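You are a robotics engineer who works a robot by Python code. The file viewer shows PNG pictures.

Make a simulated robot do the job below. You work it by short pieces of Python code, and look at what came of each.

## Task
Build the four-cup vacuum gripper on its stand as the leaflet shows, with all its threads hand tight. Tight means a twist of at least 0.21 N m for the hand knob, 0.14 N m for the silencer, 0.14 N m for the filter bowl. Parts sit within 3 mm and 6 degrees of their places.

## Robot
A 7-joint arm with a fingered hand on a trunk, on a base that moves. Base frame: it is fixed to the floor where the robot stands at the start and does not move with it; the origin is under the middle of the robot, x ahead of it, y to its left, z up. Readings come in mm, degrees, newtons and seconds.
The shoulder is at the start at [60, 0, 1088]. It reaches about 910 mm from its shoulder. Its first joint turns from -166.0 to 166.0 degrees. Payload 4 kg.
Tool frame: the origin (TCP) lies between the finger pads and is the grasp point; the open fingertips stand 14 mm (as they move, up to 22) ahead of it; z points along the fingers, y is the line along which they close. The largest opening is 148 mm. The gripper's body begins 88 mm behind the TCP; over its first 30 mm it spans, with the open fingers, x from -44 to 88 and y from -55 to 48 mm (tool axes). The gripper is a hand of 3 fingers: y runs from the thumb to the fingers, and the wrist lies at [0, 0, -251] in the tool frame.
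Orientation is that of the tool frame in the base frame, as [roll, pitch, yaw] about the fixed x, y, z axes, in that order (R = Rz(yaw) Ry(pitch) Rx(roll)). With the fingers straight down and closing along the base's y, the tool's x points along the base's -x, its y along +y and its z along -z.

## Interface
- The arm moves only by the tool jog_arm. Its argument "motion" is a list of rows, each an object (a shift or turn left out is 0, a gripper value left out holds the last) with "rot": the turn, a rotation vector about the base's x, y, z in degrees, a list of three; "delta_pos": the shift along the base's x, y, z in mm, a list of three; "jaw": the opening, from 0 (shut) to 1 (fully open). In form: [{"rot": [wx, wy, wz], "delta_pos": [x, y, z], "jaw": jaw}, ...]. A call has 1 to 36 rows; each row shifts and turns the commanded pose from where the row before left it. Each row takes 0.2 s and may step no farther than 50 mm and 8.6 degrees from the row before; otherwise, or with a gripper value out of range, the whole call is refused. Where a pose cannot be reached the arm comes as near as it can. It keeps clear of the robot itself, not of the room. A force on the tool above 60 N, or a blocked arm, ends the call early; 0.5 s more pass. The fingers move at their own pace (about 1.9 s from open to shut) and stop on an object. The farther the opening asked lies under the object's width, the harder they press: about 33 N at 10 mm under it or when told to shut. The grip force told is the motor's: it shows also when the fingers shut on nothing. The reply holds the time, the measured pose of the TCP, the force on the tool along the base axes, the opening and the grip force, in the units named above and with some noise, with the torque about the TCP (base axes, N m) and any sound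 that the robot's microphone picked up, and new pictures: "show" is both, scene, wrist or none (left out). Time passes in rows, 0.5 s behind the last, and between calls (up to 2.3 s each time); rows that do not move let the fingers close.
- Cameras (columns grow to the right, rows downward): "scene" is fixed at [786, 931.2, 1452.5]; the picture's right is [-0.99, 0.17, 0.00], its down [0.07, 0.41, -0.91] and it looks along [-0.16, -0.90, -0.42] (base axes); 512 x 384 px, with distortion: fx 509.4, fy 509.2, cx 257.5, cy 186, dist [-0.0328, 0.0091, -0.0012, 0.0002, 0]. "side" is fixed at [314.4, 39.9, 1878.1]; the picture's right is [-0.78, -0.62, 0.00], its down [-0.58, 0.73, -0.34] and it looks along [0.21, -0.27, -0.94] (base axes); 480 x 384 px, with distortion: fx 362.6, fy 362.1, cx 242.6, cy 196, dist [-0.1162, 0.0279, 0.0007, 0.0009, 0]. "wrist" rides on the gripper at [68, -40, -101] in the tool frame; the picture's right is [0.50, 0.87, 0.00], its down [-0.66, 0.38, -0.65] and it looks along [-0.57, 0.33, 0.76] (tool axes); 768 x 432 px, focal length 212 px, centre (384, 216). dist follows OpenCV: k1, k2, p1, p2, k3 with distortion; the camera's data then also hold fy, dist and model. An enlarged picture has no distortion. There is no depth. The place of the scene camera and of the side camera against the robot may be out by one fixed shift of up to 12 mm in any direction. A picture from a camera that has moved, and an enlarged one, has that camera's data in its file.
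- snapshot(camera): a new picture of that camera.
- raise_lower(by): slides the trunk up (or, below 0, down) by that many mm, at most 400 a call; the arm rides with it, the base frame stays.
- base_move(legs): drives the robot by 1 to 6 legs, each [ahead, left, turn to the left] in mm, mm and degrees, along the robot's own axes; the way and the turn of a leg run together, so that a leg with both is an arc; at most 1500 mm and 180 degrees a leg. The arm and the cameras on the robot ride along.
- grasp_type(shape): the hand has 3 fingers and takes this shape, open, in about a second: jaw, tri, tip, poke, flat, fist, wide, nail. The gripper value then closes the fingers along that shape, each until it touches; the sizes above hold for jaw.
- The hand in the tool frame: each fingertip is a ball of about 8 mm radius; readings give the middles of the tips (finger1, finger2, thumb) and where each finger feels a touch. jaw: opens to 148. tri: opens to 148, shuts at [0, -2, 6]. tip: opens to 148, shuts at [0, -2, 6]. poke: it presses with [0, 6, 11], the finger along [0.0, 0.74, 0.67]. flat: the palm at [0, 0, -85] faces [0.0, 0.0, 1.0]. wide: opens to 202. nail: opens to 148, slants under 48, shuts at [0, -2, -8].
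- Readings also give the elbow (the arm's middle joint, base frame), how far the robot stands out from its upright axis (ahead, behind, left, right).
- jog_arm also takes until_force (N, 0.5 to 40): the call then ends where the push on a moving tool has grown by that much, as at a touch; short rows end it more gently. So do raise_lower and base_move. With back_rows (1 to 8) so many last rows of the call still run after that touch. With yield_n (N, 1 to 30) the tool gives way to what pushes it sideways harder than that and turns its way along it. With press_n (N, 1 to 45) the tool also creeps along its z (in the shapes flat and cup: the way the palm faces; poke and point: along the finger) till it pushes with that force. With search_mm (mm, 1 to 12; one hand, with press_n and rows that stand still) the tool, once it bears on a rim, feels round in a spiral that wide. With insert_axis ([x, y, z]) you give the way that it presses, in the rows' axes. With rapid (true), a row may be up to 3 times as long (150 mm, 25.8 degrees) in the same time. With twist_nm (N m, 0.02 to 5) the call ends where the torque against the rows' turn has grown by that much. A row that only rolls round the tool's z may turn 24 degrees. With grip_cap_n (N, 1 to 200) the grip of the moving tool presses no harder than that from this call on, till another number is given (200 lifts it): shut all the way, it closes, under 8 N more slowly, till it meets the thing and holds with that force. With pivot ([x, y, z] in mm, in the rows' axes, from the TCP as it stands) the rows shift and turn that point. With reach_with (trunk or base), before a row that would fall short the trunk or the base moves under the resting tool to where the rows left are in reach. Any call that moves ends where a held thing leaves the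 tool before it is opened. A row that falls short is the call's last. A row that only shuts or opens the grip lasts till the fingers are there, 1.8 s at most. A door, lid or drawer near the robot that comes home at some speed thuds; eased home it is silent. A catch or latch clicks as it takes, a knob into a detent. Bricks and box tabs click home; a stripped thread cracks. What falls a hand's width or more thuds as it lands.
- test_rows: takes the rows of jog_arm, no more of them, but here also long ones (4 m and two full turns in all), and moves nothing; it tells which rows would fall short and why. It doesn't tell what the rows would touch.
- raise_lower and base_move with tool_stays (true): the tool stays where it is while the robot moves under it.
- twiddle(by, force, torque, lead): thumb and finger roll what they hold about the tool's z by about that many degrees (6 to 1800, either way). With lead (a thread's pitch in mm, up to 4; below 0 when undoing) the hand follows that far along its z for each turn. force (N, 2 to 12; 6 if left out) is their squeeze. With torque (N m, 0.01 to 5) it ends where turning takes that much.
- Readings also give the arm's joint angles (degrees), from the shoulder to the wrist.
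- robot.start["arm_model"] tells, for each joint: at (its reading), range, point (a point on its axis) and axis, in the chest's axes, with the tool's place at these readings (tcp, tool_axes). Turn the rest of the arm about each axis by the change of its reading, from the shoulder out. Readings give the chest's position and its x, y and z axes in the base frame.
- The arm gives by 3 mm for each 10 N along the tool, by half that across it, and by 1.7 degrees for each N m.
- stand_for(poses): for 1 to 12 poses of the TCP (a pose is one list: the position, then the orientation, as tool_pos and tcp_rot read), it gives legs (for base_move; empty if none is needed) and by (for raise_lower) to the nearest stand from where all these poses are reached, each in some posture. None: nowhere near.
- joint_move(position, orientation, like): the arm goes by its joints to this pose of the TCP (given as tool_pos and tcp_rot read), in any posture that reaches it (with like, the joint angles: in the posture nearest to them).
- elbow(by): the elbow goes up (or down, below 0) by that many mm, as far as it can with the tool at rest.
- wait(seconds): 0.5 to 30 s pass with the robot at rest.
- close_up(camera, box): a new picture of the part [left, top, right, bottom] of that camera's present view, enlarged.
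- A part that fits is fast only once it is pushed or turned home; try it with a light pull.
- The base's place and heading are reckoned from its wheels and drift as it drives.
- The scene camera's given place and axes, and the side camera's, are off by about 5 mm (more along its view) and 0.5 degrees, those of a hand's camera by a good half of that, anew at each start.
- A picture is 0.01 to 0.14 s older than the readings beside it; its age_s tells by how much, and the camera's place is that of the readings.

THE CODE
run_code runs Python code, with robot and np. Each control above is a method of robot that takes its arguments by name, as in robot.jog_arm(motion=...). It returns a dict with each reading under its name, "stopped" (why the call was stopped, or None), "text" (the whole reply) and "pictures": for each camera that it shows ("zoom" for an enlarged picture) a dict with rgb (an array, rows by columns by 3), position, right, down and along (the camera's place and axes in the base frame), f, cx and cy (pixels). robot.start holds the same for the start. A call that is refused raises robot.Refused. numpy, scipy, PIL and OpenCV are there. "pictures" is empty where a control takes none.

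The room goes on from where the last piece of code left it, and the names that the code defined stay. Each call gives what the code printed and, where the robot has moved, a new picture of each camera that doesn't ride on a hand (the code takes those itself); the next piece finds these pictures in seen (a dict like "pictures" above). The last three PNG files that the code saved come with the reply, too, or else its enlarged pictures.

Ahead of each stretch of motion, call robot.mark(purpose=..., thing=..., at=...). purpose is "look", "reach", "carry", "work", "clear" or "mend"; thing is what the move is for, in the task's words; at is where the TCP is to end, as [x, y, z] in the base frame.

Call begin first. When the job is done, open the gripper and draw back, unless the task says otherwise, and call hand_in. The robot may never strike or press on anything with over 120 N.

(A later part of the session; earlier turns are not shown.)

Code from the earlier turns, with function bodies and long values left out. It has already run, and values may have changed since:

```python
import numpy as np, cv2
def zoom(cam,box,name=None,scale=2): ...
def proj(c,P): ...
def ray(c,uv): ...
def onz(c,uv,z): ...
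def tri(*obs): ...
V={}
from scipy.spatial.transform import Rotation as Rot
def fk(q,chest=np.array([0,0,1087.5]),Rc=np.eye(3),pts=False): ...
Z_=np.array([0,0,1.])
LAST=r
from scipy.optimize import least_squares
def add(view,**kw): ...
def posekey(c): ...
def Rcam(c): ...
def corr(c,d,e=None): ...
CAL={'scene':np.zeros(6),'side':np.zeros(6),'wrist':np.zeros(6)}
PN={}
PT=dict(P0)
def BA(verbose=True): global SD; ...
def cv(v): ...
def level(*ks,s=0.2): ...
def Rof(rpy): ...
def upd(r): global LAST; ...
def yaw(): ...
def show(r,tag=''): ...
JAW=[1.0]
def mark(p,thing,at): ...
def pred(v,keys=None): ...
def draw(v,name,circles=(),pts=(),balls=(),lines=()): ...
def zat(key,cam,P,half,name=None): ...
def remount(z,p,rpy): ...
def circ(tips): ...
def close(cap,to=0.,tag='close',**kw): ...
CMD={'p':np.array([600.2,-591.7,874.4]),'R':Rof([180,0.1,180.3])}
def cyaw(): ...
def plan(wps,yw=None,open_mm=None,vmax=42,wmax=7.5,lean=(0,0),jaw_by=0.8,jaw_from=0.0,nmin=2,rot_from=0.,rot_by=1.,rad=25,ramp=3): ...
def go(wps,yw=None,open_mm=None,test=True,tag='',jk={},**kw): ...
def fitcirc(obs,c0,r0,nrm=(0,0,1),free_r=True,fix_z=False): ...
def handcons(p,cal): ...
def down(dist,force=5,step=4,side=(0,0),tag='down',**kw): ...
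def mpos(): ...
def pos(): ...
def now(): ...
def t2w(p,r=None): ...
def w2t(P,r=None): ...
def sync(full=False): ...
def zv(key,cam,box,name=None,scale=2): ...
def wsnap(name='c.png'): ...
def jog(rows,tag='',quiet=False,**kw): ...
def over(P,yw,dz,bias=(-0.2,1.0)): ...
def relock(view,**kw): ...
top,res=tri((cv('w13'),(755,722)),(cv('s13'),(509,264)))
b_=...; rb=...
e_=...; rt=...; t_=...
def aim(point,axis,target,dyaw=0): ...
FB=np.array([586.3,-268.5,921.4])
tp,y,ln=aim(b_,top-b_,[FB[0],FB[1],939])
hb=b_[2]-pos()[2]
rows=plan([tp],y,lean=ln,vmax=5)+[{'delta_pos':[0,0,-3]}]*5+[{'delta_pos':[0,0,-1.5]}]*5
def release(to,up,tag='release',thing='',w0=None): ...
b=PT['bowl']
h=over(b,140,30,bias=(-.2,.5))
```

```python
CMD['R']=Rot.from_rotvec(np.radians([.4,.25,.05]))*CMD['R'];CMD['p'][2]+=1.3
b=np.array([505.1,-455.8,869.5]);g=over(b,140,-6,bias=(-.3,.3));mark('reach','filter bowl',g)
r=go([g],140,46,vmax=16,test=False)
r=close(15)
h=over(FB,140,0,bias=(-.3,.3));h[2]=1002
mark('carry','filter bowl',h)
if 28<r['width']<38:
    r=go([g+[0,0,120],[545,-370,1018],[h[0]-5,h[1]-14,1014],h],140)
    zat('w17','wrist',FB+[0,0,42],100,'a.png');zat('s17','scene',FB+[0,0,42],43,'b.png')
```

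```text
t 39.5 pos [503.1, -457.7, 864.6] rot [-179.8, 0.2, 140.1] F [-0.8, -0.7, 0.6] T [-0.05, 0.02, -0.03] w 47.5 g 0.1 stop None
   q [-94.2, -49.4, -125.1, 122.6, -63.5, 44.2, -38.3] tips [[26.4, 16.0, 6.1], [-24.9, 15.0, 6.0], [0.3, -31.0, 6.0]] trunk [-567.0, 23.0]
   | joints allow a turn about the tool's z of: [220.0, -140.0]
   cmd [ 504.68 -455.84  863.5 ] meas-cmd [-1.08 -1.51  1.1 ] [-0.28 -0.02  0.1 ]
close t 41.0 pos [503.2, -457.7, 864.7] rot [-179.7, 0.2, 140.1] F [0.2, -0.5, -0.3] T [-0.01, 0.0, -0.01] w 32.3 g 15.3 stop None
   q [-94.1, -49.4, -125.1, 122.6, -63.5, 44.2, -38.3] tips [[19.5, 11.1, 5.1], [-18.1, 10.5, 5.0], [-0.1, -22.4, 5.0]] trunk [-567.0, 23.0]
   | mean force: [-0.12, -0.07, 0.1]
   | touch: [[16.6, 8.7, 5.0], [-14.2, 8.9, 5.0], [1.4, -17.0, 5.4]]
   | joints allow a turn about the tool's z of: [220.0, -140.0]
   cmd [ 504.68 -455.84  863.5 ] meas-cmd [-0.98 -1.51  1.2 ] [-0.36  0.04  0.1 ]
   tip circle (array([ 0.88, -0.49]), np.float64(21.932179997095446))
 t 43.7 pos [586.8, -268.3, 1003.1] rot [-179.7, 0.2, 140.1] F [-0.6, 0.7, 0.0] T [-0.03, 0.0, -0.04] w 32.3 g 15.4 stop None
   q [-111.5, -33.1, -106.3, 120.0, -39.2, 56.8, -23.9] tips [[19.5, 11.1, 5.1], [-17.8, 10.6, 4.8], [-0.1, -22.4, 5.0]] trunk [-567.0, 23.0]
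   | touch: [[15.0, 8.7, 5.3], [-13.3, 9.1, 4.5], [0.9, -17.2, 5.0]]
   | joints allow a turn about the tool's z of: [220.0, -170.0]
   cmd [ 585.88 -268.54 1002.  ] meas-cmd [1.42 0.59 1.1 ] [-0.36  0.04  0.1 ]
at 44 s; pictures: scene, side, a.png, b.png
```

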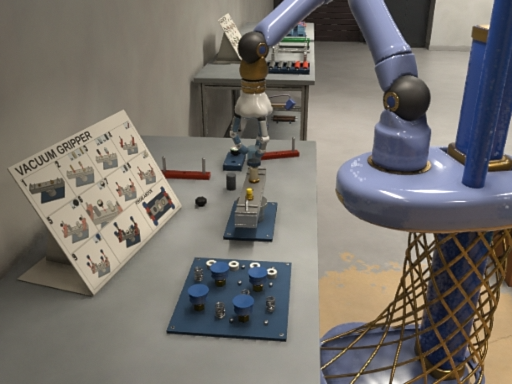

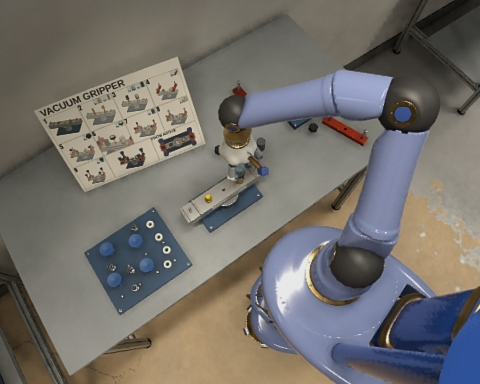

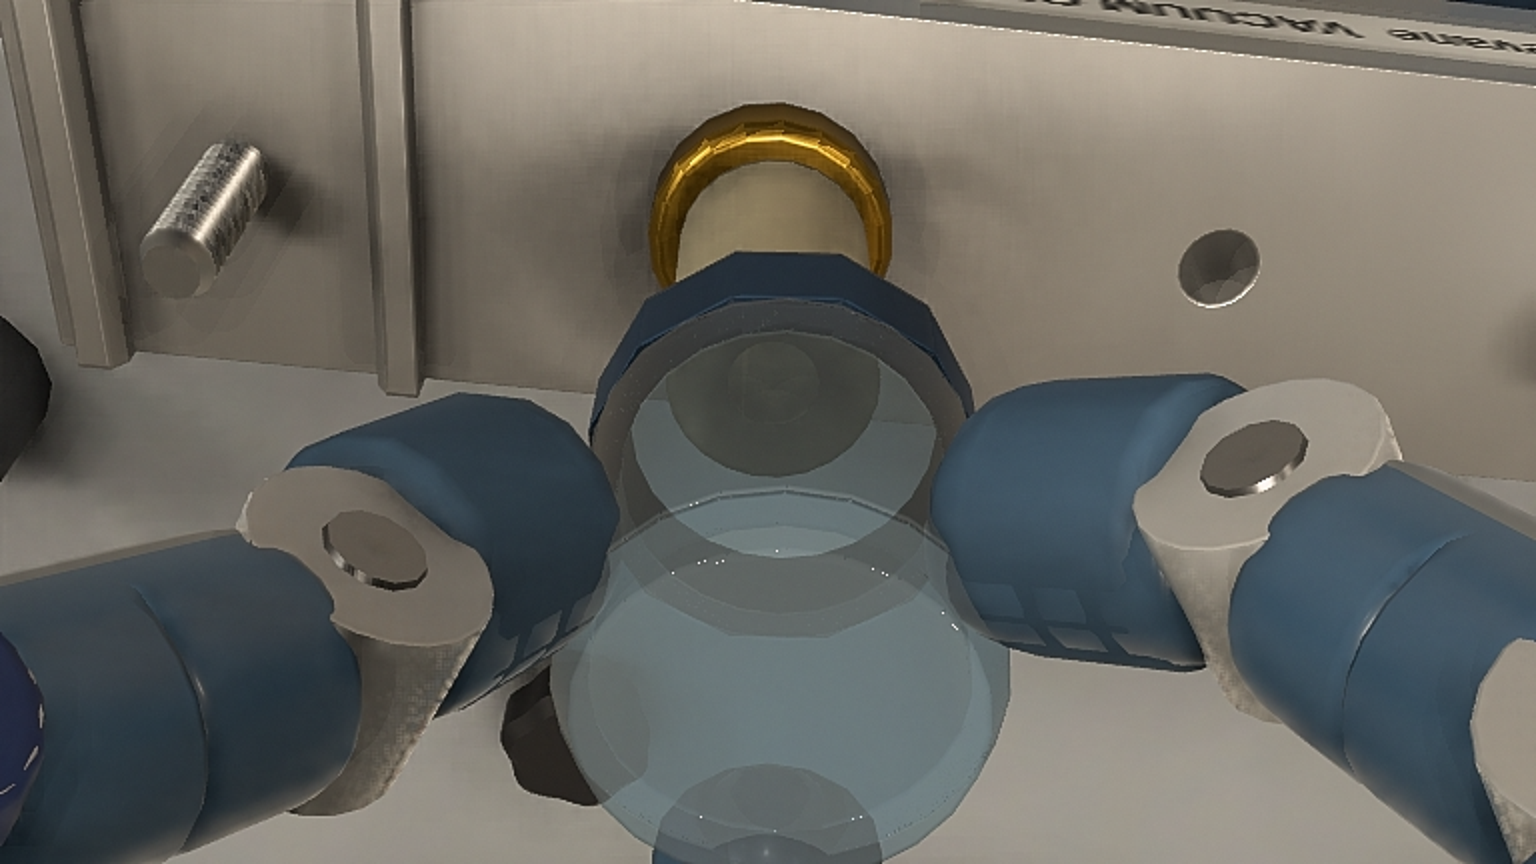

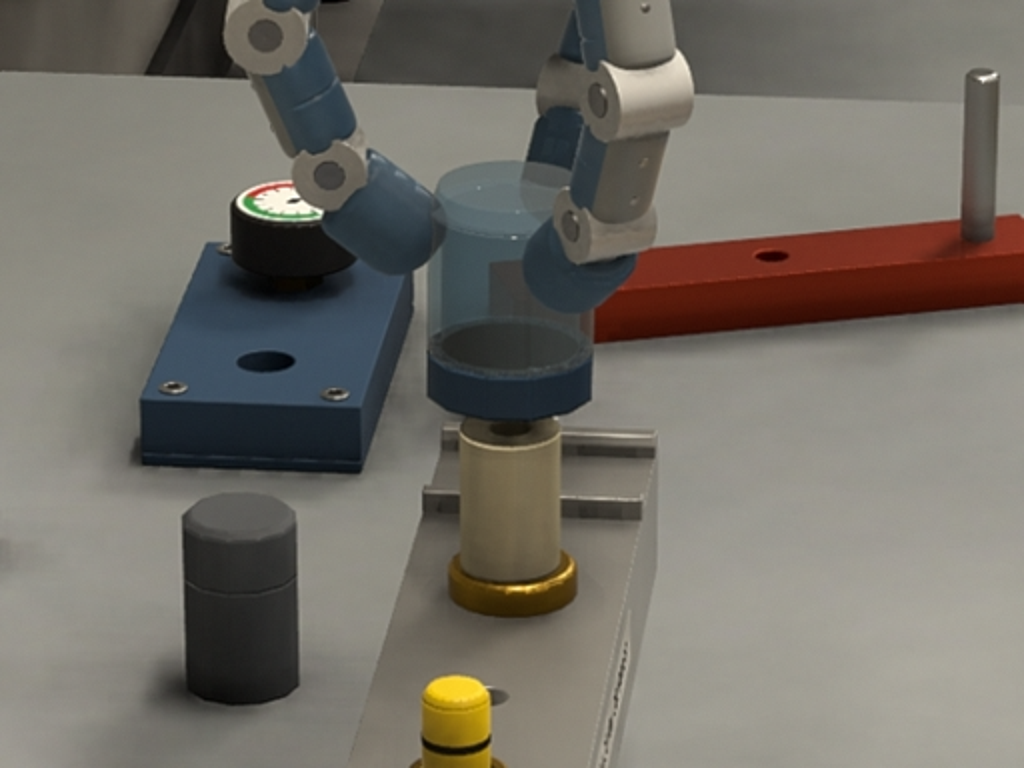

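```python
relock('w17',ghole=(1219,267),studR=(175,268))
cb,rb,e_=fitcirc({'w17':[(785,251),(732,253),(842,256),(648,298),(927,305),(598,385),(970,390)],'s17':[(428,395),(465,415),(520,420),(560,414),(592,398)]},[586,-268,963],17.7);print('collar bottom',cb,rb,e_)
ct,rt,e_=fitcirc({'w17':[(785,298),(700,313),(870,315),(640,355),(925,355),(780,637),(700,620),(860,625)],'s17':[(428,356),(460,372),(510,379),(560,373),(592,357)]},[586,-268,971],17.5);print('collar top',ct,rt,e_)
tp_,rtt,e_=fitcirc({'w17':[(785,489),(670,515),(900,520),(551,685),(1010,680),(590,790),(970,785)],'s17':[(429,207),(460,229),(513,237),(590,207)]},[586,-268,1003],17.5);print('top',tp_,rtt,e_)
t_,rt2,e_=fitcirc({'w17':[(650,237),(892,232),(665,283),(884,277),(772,123)],'s17':[(448,567),(578,567)]},[586.3,-268.5,920.7],14,fix_z=True);print('boss',t_,rt2,e_)
draw('w17','a.png',circles=[(cb,rb),(ct,rt),(tp_,rtt),(t_,rt2)]);draw('s17','b.png',circles=[(cb,rb),(ct,rt),(tp_,rtt),(t_,rt2)])
print(pos())
```

```text
relock shift [-0.03 -0.41  0.79] res [ 0.07  0.12 -0.1  -0.08]
collar bottom [ 586.86 -267.55  962.89] 18.329487101558147 0.10883492278735907
collar top [ 587.07 -267.64  972.27] 18.157531123468512 0.16047699224390843
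top [ 586.64 -268.   1004.39] 17.951177571563406 0.42554091671710526
boss [ 586.27 -268.59  920.7 ] 14.048540394414957 0.2027828029452617
[ 586.3  -268.36 1002.33]
at 44 s; pictures: a.png, b.png
```

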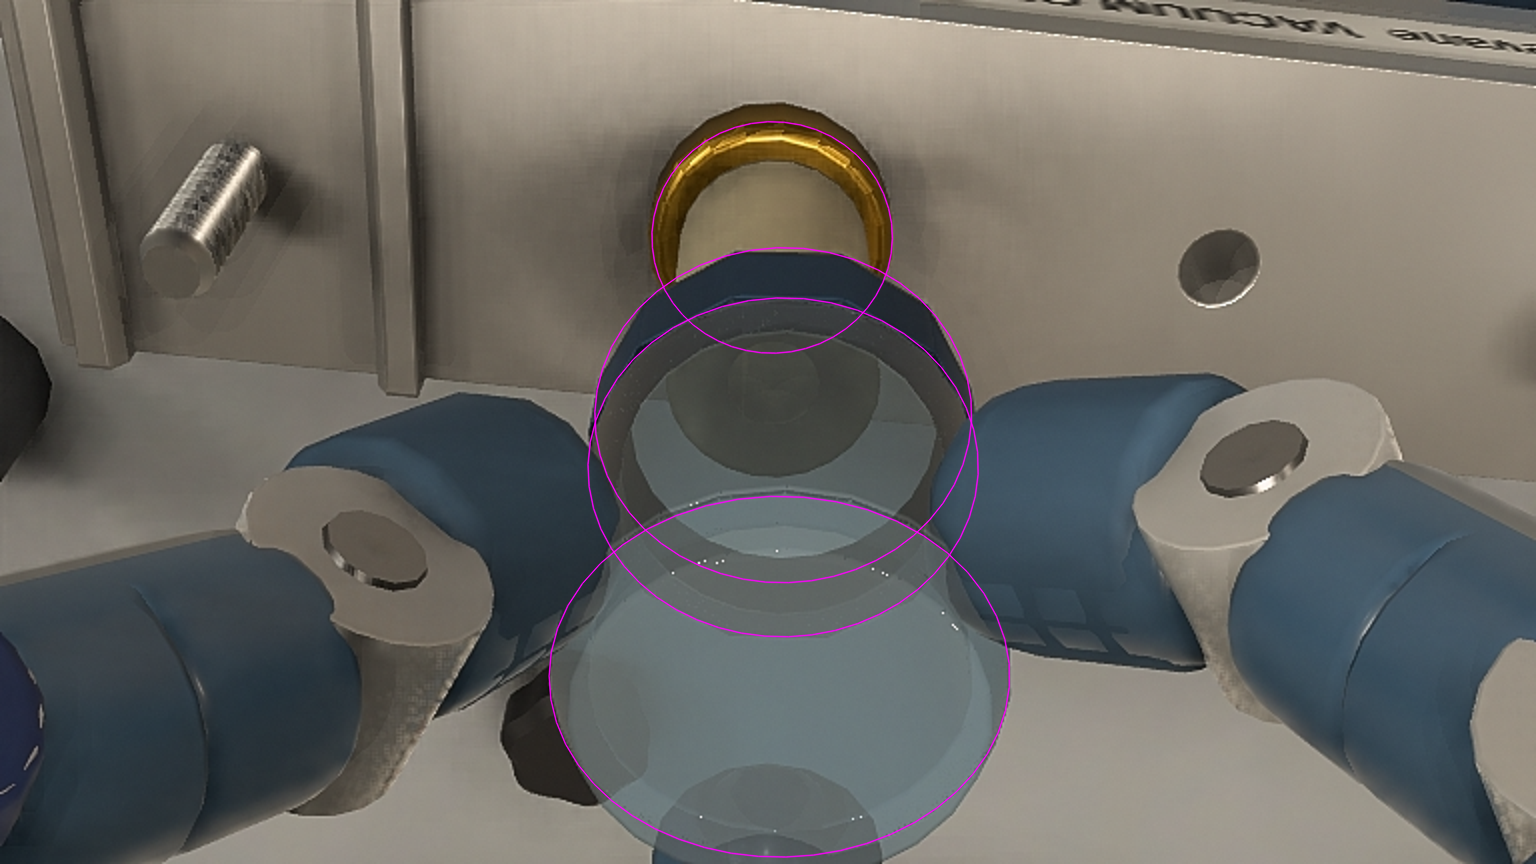

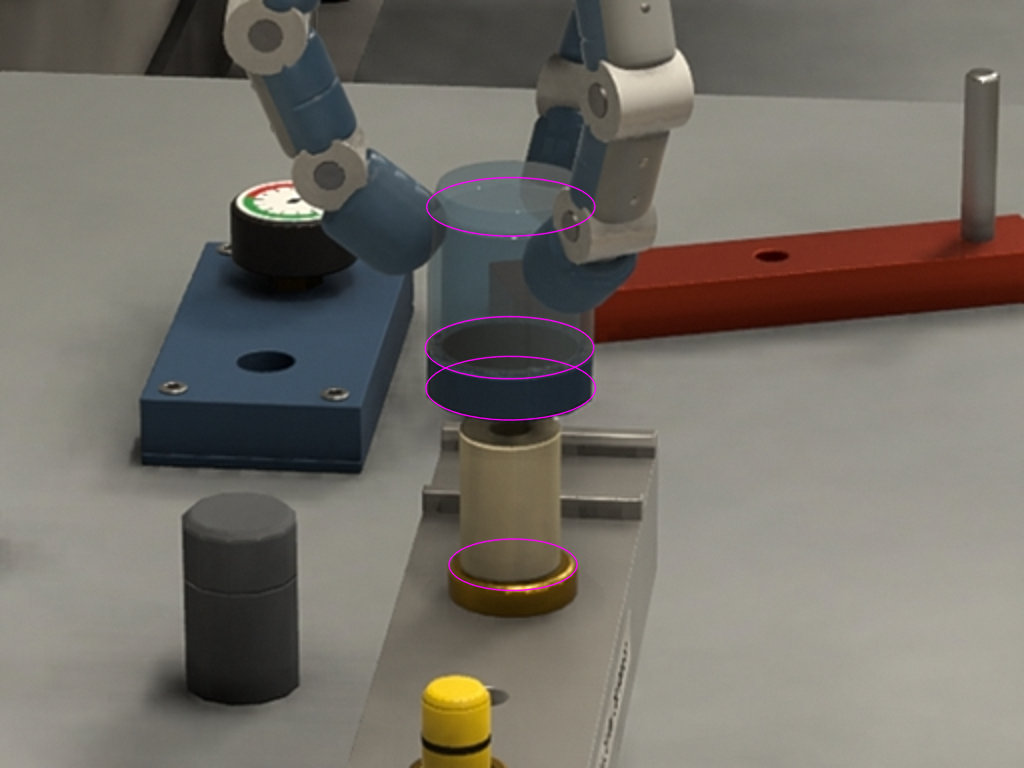

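```python
hb=cb[2]-pos()[2]
tp=CMD['p']+[-.55,-.95,-37]
mark('carry','filter bowl',tp-[0,0,6])
rows=plan([CMD['p']+[-.55,-.95,-6],tp],None,lean=None,vmax=5)+[{'delta_pos':[0,0,-1.5]}]*10
r=jog(rows,'lower',until_force=4)
print('bottom z',pos()[2]+hb)
zat('w18','wrist',FB+[0,0,20],100,'a.png');zat('s18','scene',FB+[0,0,20],43,'b.png')
```

```text
lower t 47.4 pos [585.3, -269.4, 960.0] rot [-179.7, 0.2, 140.2] F [2.5, -0.7, -3.1] T [-0.01, 0.0, 0.0] w 30.9 g 15.0 stop stopped in row 16: the force on the tool changed by as much as was asked; the commanded pose now lies on the row's line, as far along as the tool got
   q [-116.6, -36.1, -113.6, 122.6, -44.6, 50.8, -20.3] tips [[20.3, 12.2, 5.9], [-18.9, 11.0, 6.3], [-0.1, -22.4, 5.0]] trunk [-568.0, 22.0]
   | touch: [[14.6, 10.5, 4.7], [-14.0, 8.9, 5.9], [0.9, -17.8, 5.8]]
   | joints allow a turn about the tool's z of: [210.0, -170.0]
   | stopped in row 16: the force on the tool changed by as much as was asked; the commanded pose now lies on the row's line, as far along as the tool got
   cmd [ 585.33 -269.49  960.  ] meas-cmd [0.47 0.44 0.  ] [-0.36  0.04  0.2 ]
bottom z 920.5622286639845
at 47 s; pictures: scene, side, a.png, b.png
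```

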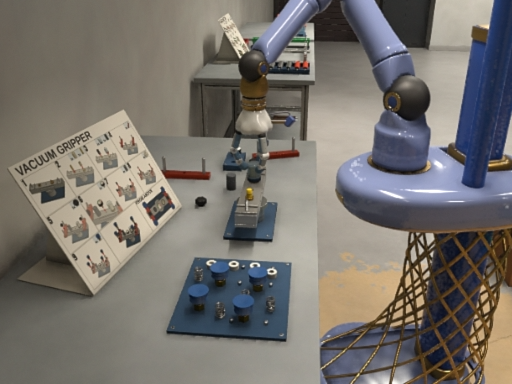

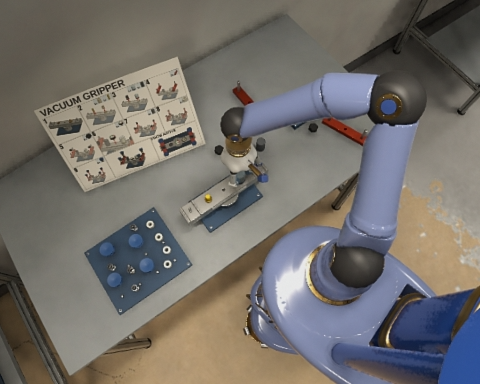

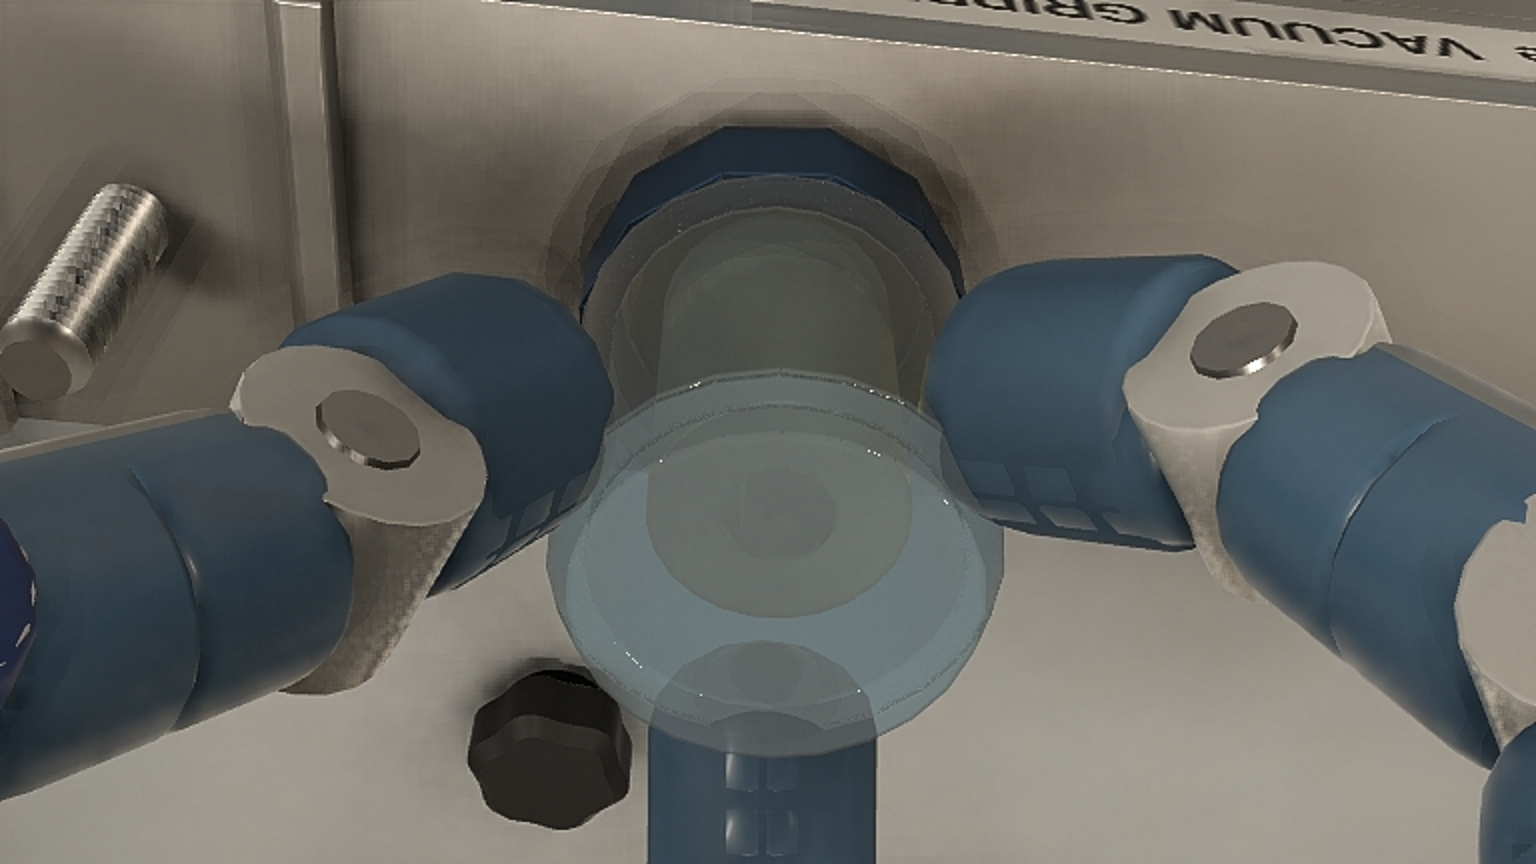

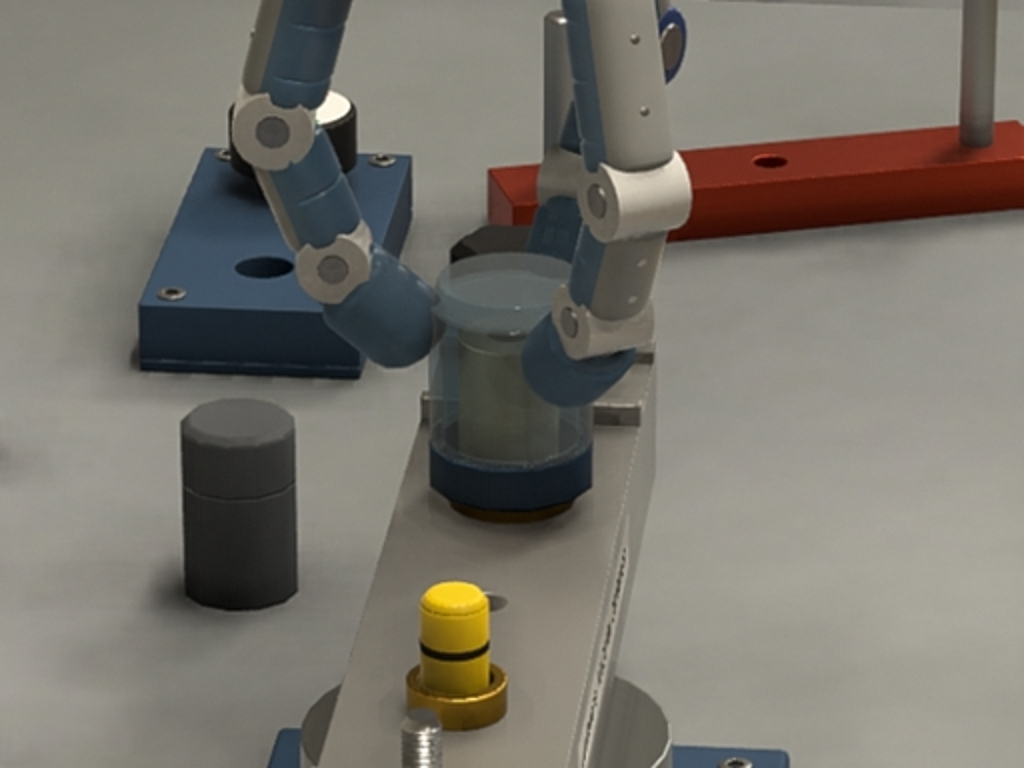

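```python
mark('work','filter bowl',CMD['p']+[0,0,-2])
r=upd(robot.twiddle(by=360,force=8,torque=0.2,lead=2.0));show(r)
zat('w19','wrist',FB+[0,0,20],100,'a.png');zat('s19','scene',FB+[0,0,20],43,'b.png')
```

```text
t 66.5 pos [586.8, -267.1, 958.3] rot [179.7, -0.1, -40.0] F [0.6, 0.1, 0.3] T [-0.01, 0.02, 0.03] w 40.4 g 0.1 stop None
   q [-131.4, -25.5, -133.8, 122.3, -27.6, 42.9, 145.5] tips [[25.6, 13.5, 6.3], [-25.2, 15.3, 6.3], [0.6, -30.1, 7.1]] trunk [-568.0, 22.0]
   | mean force: [0.72, -0.26, -0.25]
   | fingers rolled: 360.0
   | strokes: 3
at 67 s; pictures: scene, side, a.png, b.png
```

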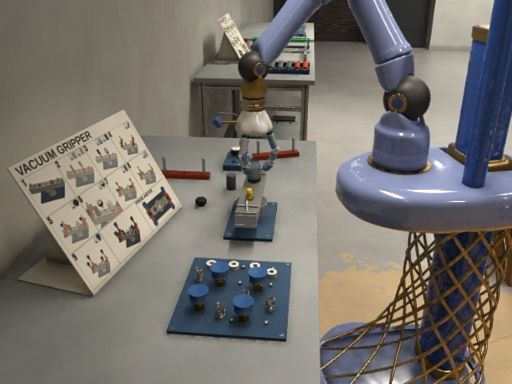

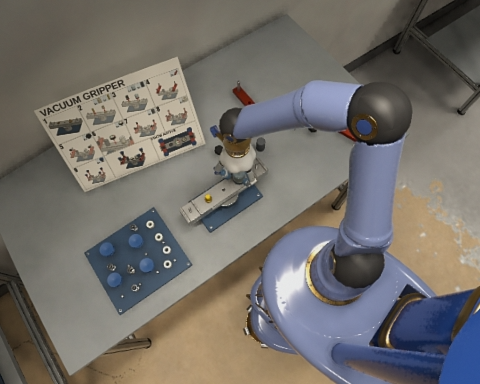

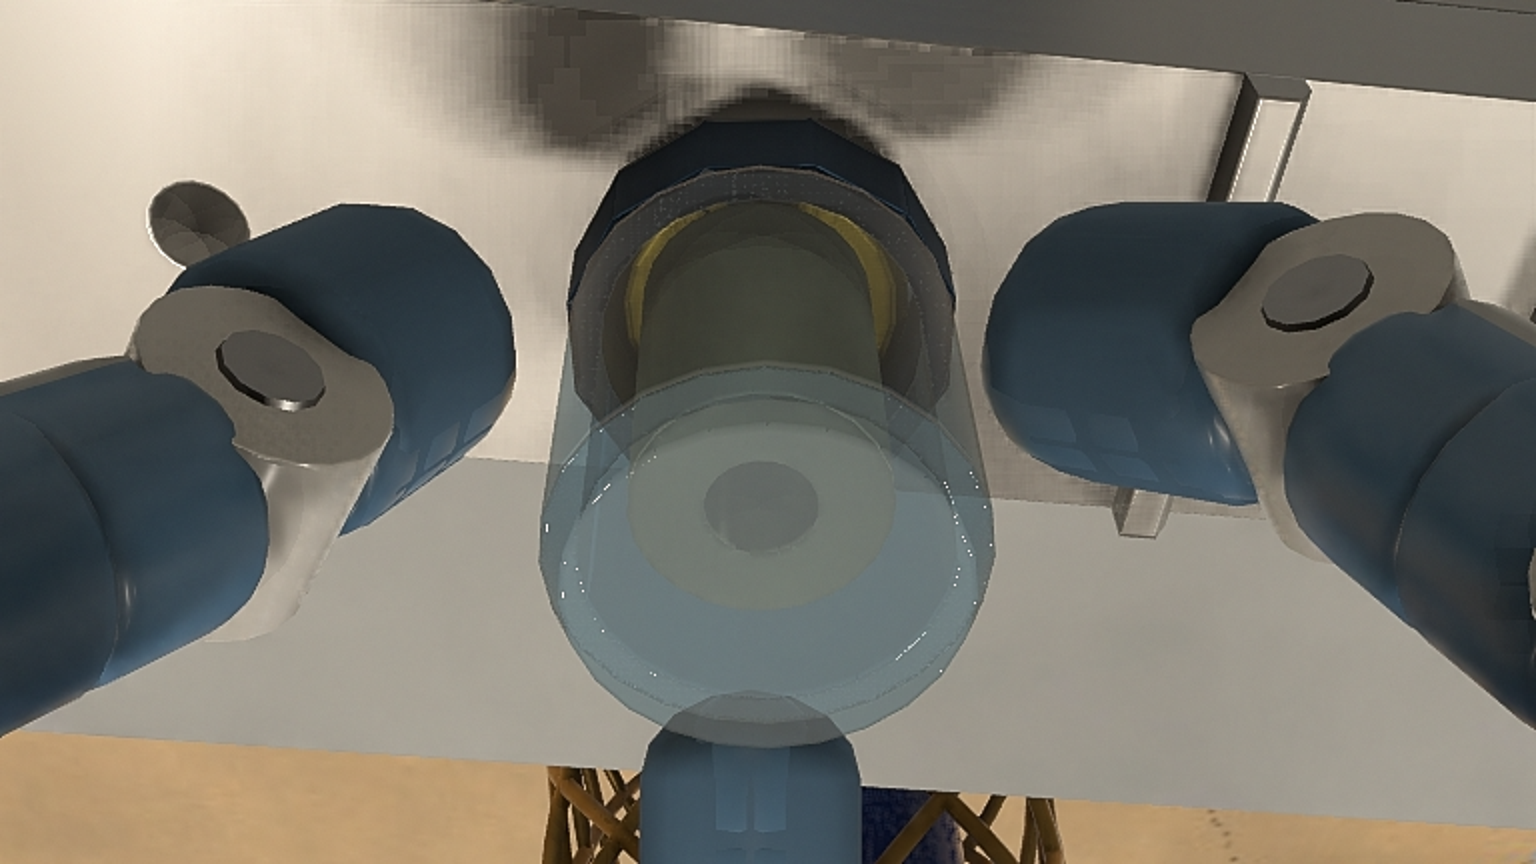

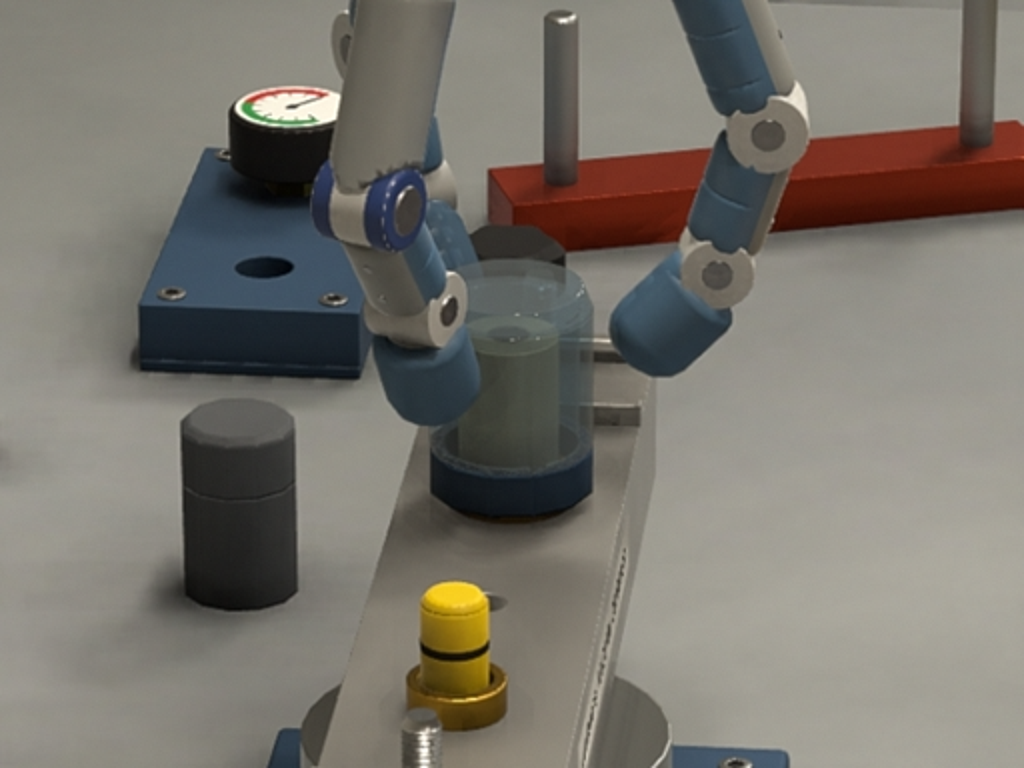

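```python
sync(True)
mark('work','filter bowl',CMD['p']+[0,0,-3])
r=upd(robot.twiddle(by=1080,force=8,torque=0.21,lead=1.5));show(r);sync(True)
zat('w20','wrist',FB+[0,0,20],100,'a.png');zat('s20','scene',FB+[0,0,20],43,'b.png')
```

```text
t 131.9 pos [587.5, -269.9, 953.2] rot [-179.1, 0.1, 148.7] F [-0.3, 1.2, 0.0] T [0.0, 0.0, 0.02] w 36.9 g 0.1 stop the twist at the wrist rose to the torque asked for
   q [-110.9, -55.0, -98.5, 122.2, -63.0, 66.7, -14.3] tips [[23.7, 14.2, 5.4], [-23.3, 14.1, 6.2], [0.1, -26.6, 5.6]] trunk [-567.0, 23.0]
   | mean force: [0.3, 0.0, 0.3]
   | fingers rolled: 764.0
   | strokes: 7
   | stopped: the twist at the wrist rose to the torque asked for
at 132 s; pictures: scene, side, a.png, b.png
```

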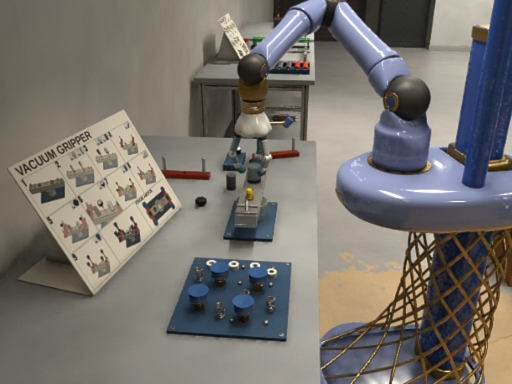

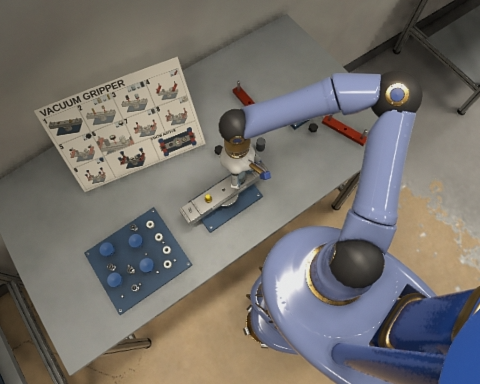

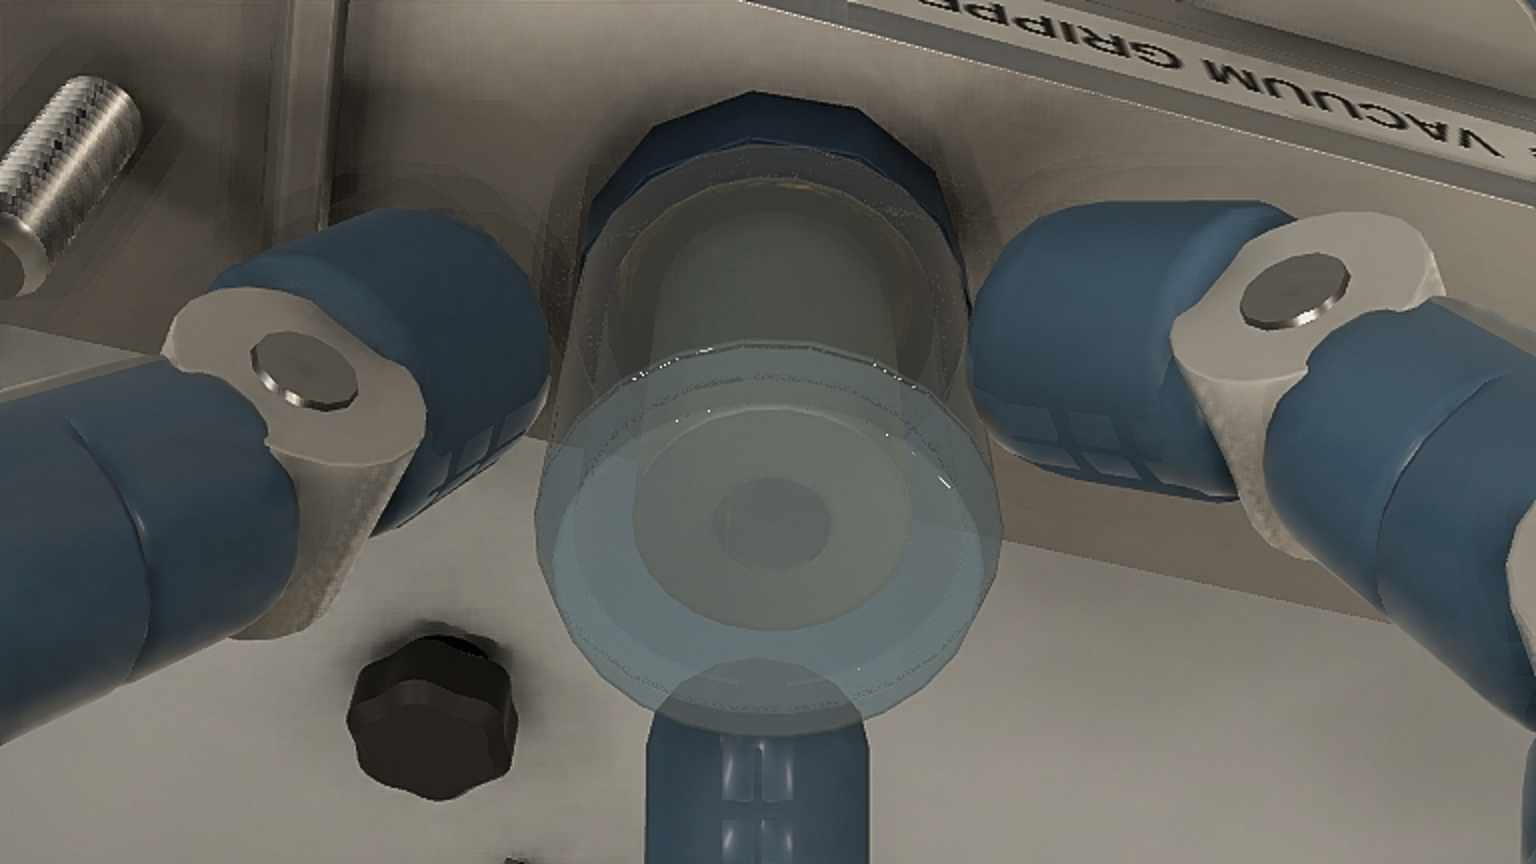

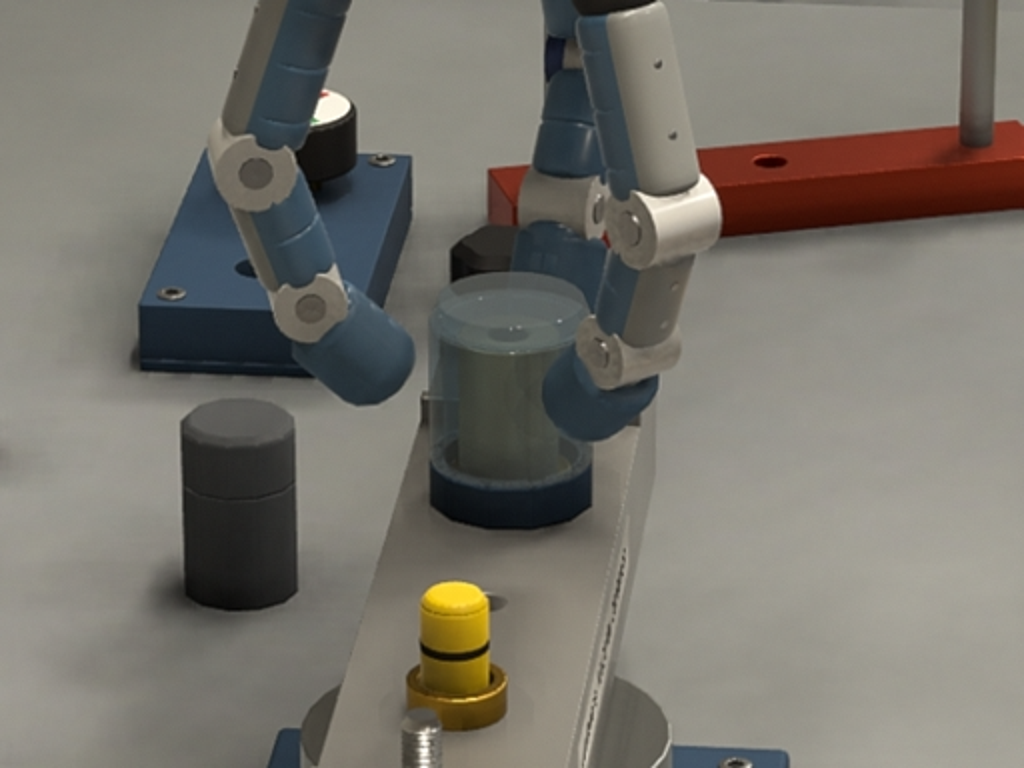

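```python
print(fitcirc({'s20':[(430,500),(470,523),(515,528),(560,521),(592,502)],'w20':[(755,91),(858,108),(650,128),(935,170),(590,205)]},[586.3,-268.5,915],18.3))
JAW[0]=37/148
s=PT['sil'];h=over(s,215,30,bias=(0,.3))
mark('clear','filter bowl',CMD['p']+[0,0,30])
r=jog([{'jaw':46/148},{'delta_pos':[0,0,5]},{'delta_pos':[0,0,10]},{'delta_pos':[0,0,15]}],quiet=True)
mark('reach','silencer',h)
r=go([[592,-290,998],[618,-390,985],h+[-2,8,40],h],215,48,rot_by=.85)
zat('w21','wrist',s,100);draw('w21','a.png',circles=[(s-[0,0,2],13.5),(np.r_[s[:2],823.5],13.5)])
zat('s21','scene',s+[0,0,0],43);draw('s21','b.png',circles=[(s-[0,0,2],13.5),(np.r_[s[:2],823.5],13.5)])
```

```text
(array([ 586.19, -268.33,  915.4 ]), np.float64(18.414944187643005), np.float64(0.08953778208220993))
 t 136.5 pos [628.9, -429.6, 899.0] rot [179.6, 0.0, -145.1] F [0.5, -0.4, 0.0] T [-0.03, 0.01, 0.03] w 45.7 g 0.1 stop None
   q [-103.5, -69.7, -104.8, 102.9, -72.2, 71.9, -104.4] tips [[27.5, 15.4, 5.5], [-26.7, 15.5, 5.9], [-0.1, -32.5, 6.5]] trunk [-567.0, 23.0]
   | joints allow a turn about the tool's z of: [300.0, -70.0]
   cmd [ 627.97 -429.38  897.77] meas-cmd [1.43 0.13 1.23] [ 0.33  0.23 -0.1 ]
at 137 s; pictures: scene, side, a.png, b.png
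```

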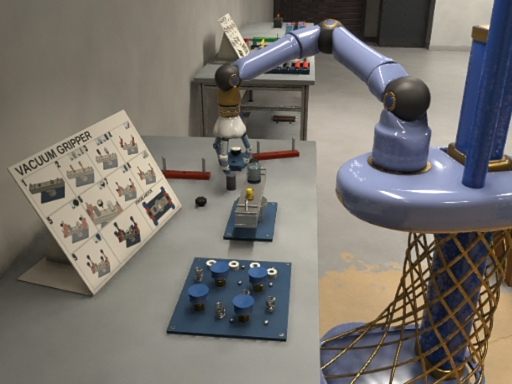

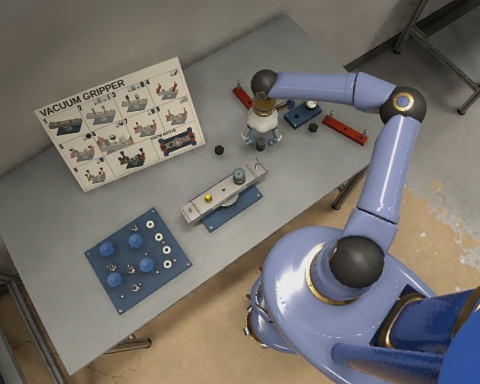

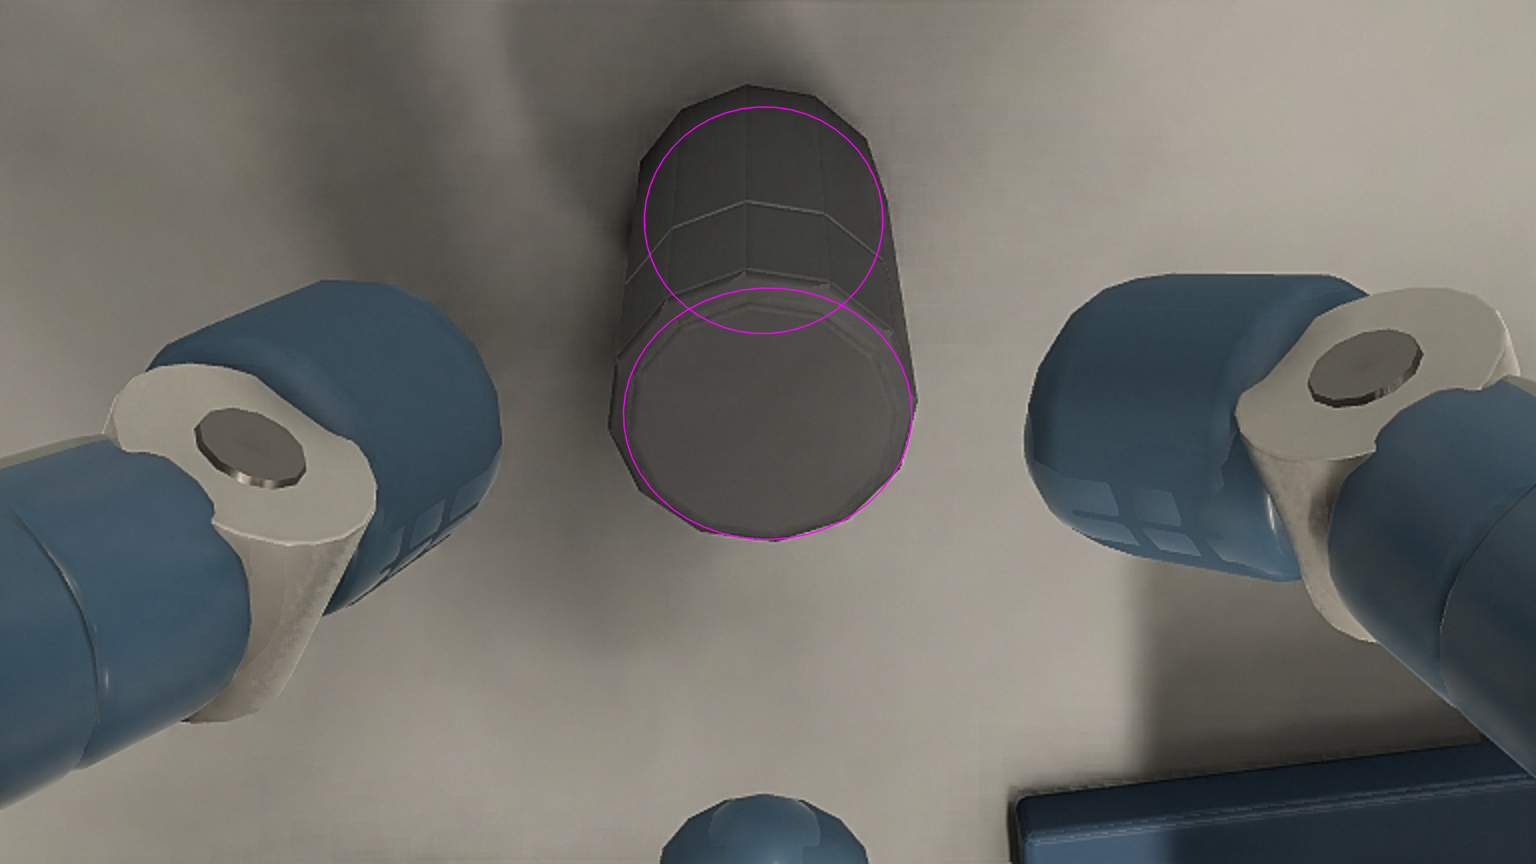

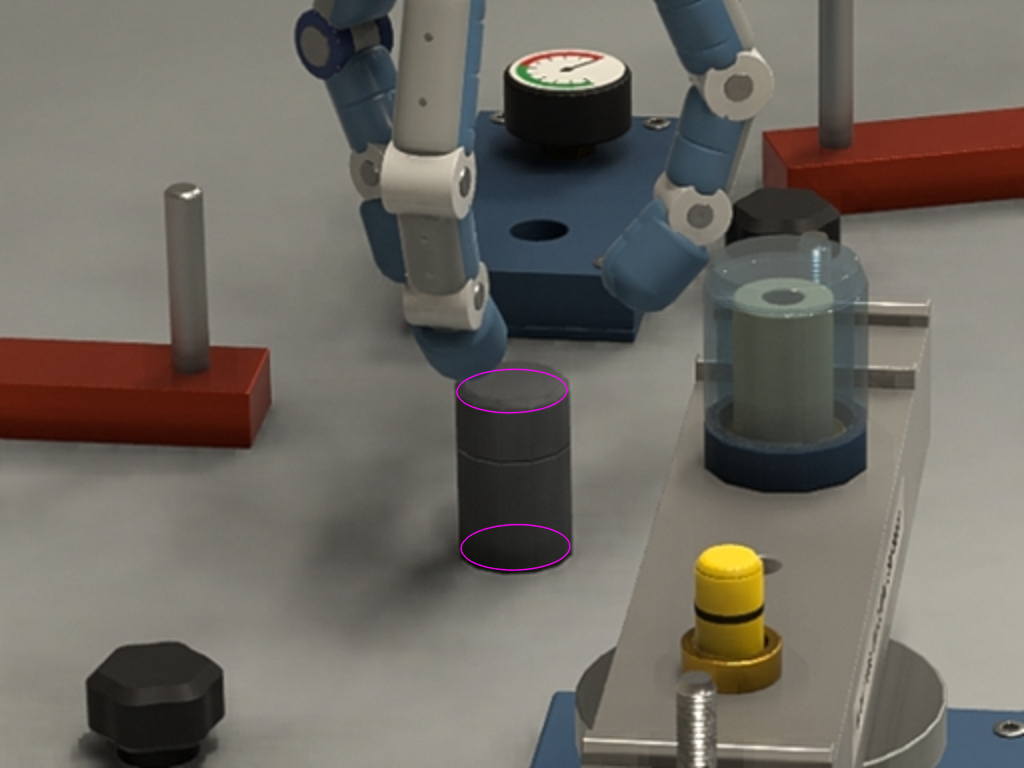

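```python
CMD['p']+=[.7,.1,1.0];CMD['R']=Rot.from_rotvec(np.radians([.3,.2,0]))*CMD['R']
s=np.array([628.1,-429.5,867.8]);g=over(s,215,-5,bias=(0,.2));mark('reach','silencer',g)
r=go([g],215,40,vmax=16,test=False)
r=close(15)
PB=np.array([614.5,-165.75,921.5])
h=over(PB,285,0,bias=(0,.2));h[2]=988
mark('carry','silencer',h)
if 22<r['width']<31:
    r=go([g+[0,0,120],[630,-330,1018],[h[0]+3,h[1]-30,1014],h],285,rot_from=.15,rot_by=.92)
    zat('w22','wrist',PB+[0,0,30],100,'a.png');zat('s22','scene',PB+[0,0,35],43,'b.png')
```

```text
t 137.7 pos [627.4, -431.0, 863.4] rot [-179.7, 0.0, -145.1] F [0.1, -0.3, 0.0] T [-0.01, -0.02, -0.01] w 39.4 g 0.0 stop None
   q [-106.0, -68.6, -112.5, 103.4, -72.7, 64.4, -103.9] tips [[23.7, 13.5, 5.9], [-24.2, 14.4, 5.2], [0.2, -27.7, 6.6]] trunk [-567.0, 23.0]
   | joints allow a turn about the tool's z of: [290.0, -70.0]
   cmd [ 628.21 -429.66  862.8 ] meas-cmd [-0.31 -0.99  0.6 ] [-0.25 -0.17 -0.1 ]
close t 138.9 pos [627.4, -430.9, 863.5] rot [-179.7, 0.1, -145.0] F [-0.3, 0.2, 0.0] T [-0.03, -0.01, 0.02] w 24.7 g 10.8 stop None
   q [-105.9, -68.6, -112.4, 103.5, -72.8, 64.4, -103.9] tips [[16.6, 9.8, 5.8], [-18.5, 10.3, 4.8], [0.2, -18.2, 5.3]] trunk [-567.0, 23.0]
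   | mean force: [0.1, -0.11, 0.17]
   | touch: [[12.9, 7.6, 6.1], [-13.3, 7.3, 4.6], [-0.9, -12.5, 4.6]]
   | joints allow a turn about the tool's z of: [290.0, -70.0]
   cmd [ 628.21 -429.66  862.8 ] meas-cmd [-0.31 -0.89  0.7 ] [-0.19 -0.25 -0.  ]
   tip circle (array([-1.07,  1.35]), np.float64(19.59049066483466))
 t 142.5 pos [613.0, -166.3, 985.4] rot [-179.7, 0.0, -74.9] F [-0.7, -0.5, 0.9] T [0.0, -0.06, -0.04] w 25.0 g 15.4 stop None
   q [-126.3, -60.4, -91.5, 116.5, -63.8, 75.9, -136.1] tips [[16.8, 9.6, 5.1], [-17.3, 9.9, 5.4], [0.2, -18.2, 5.3]] trunk [-567.0, 23.0]
   | touch: [[13.3, 6.9, 4.8], [-12.4, 8.4, 5.3], [-1.0, -13.0, 4.8]]
   | joints allow a turn about the tool's z of: [340.0, -40.0]
   cmd [ 614.69 -165.7   988.  ] meas-cmd [-1.19 -0.25 -2.6 ] [ 0.08 -0.29  0.1 ]
at 143 s; pictures: scene, side, a.png, b.png
```

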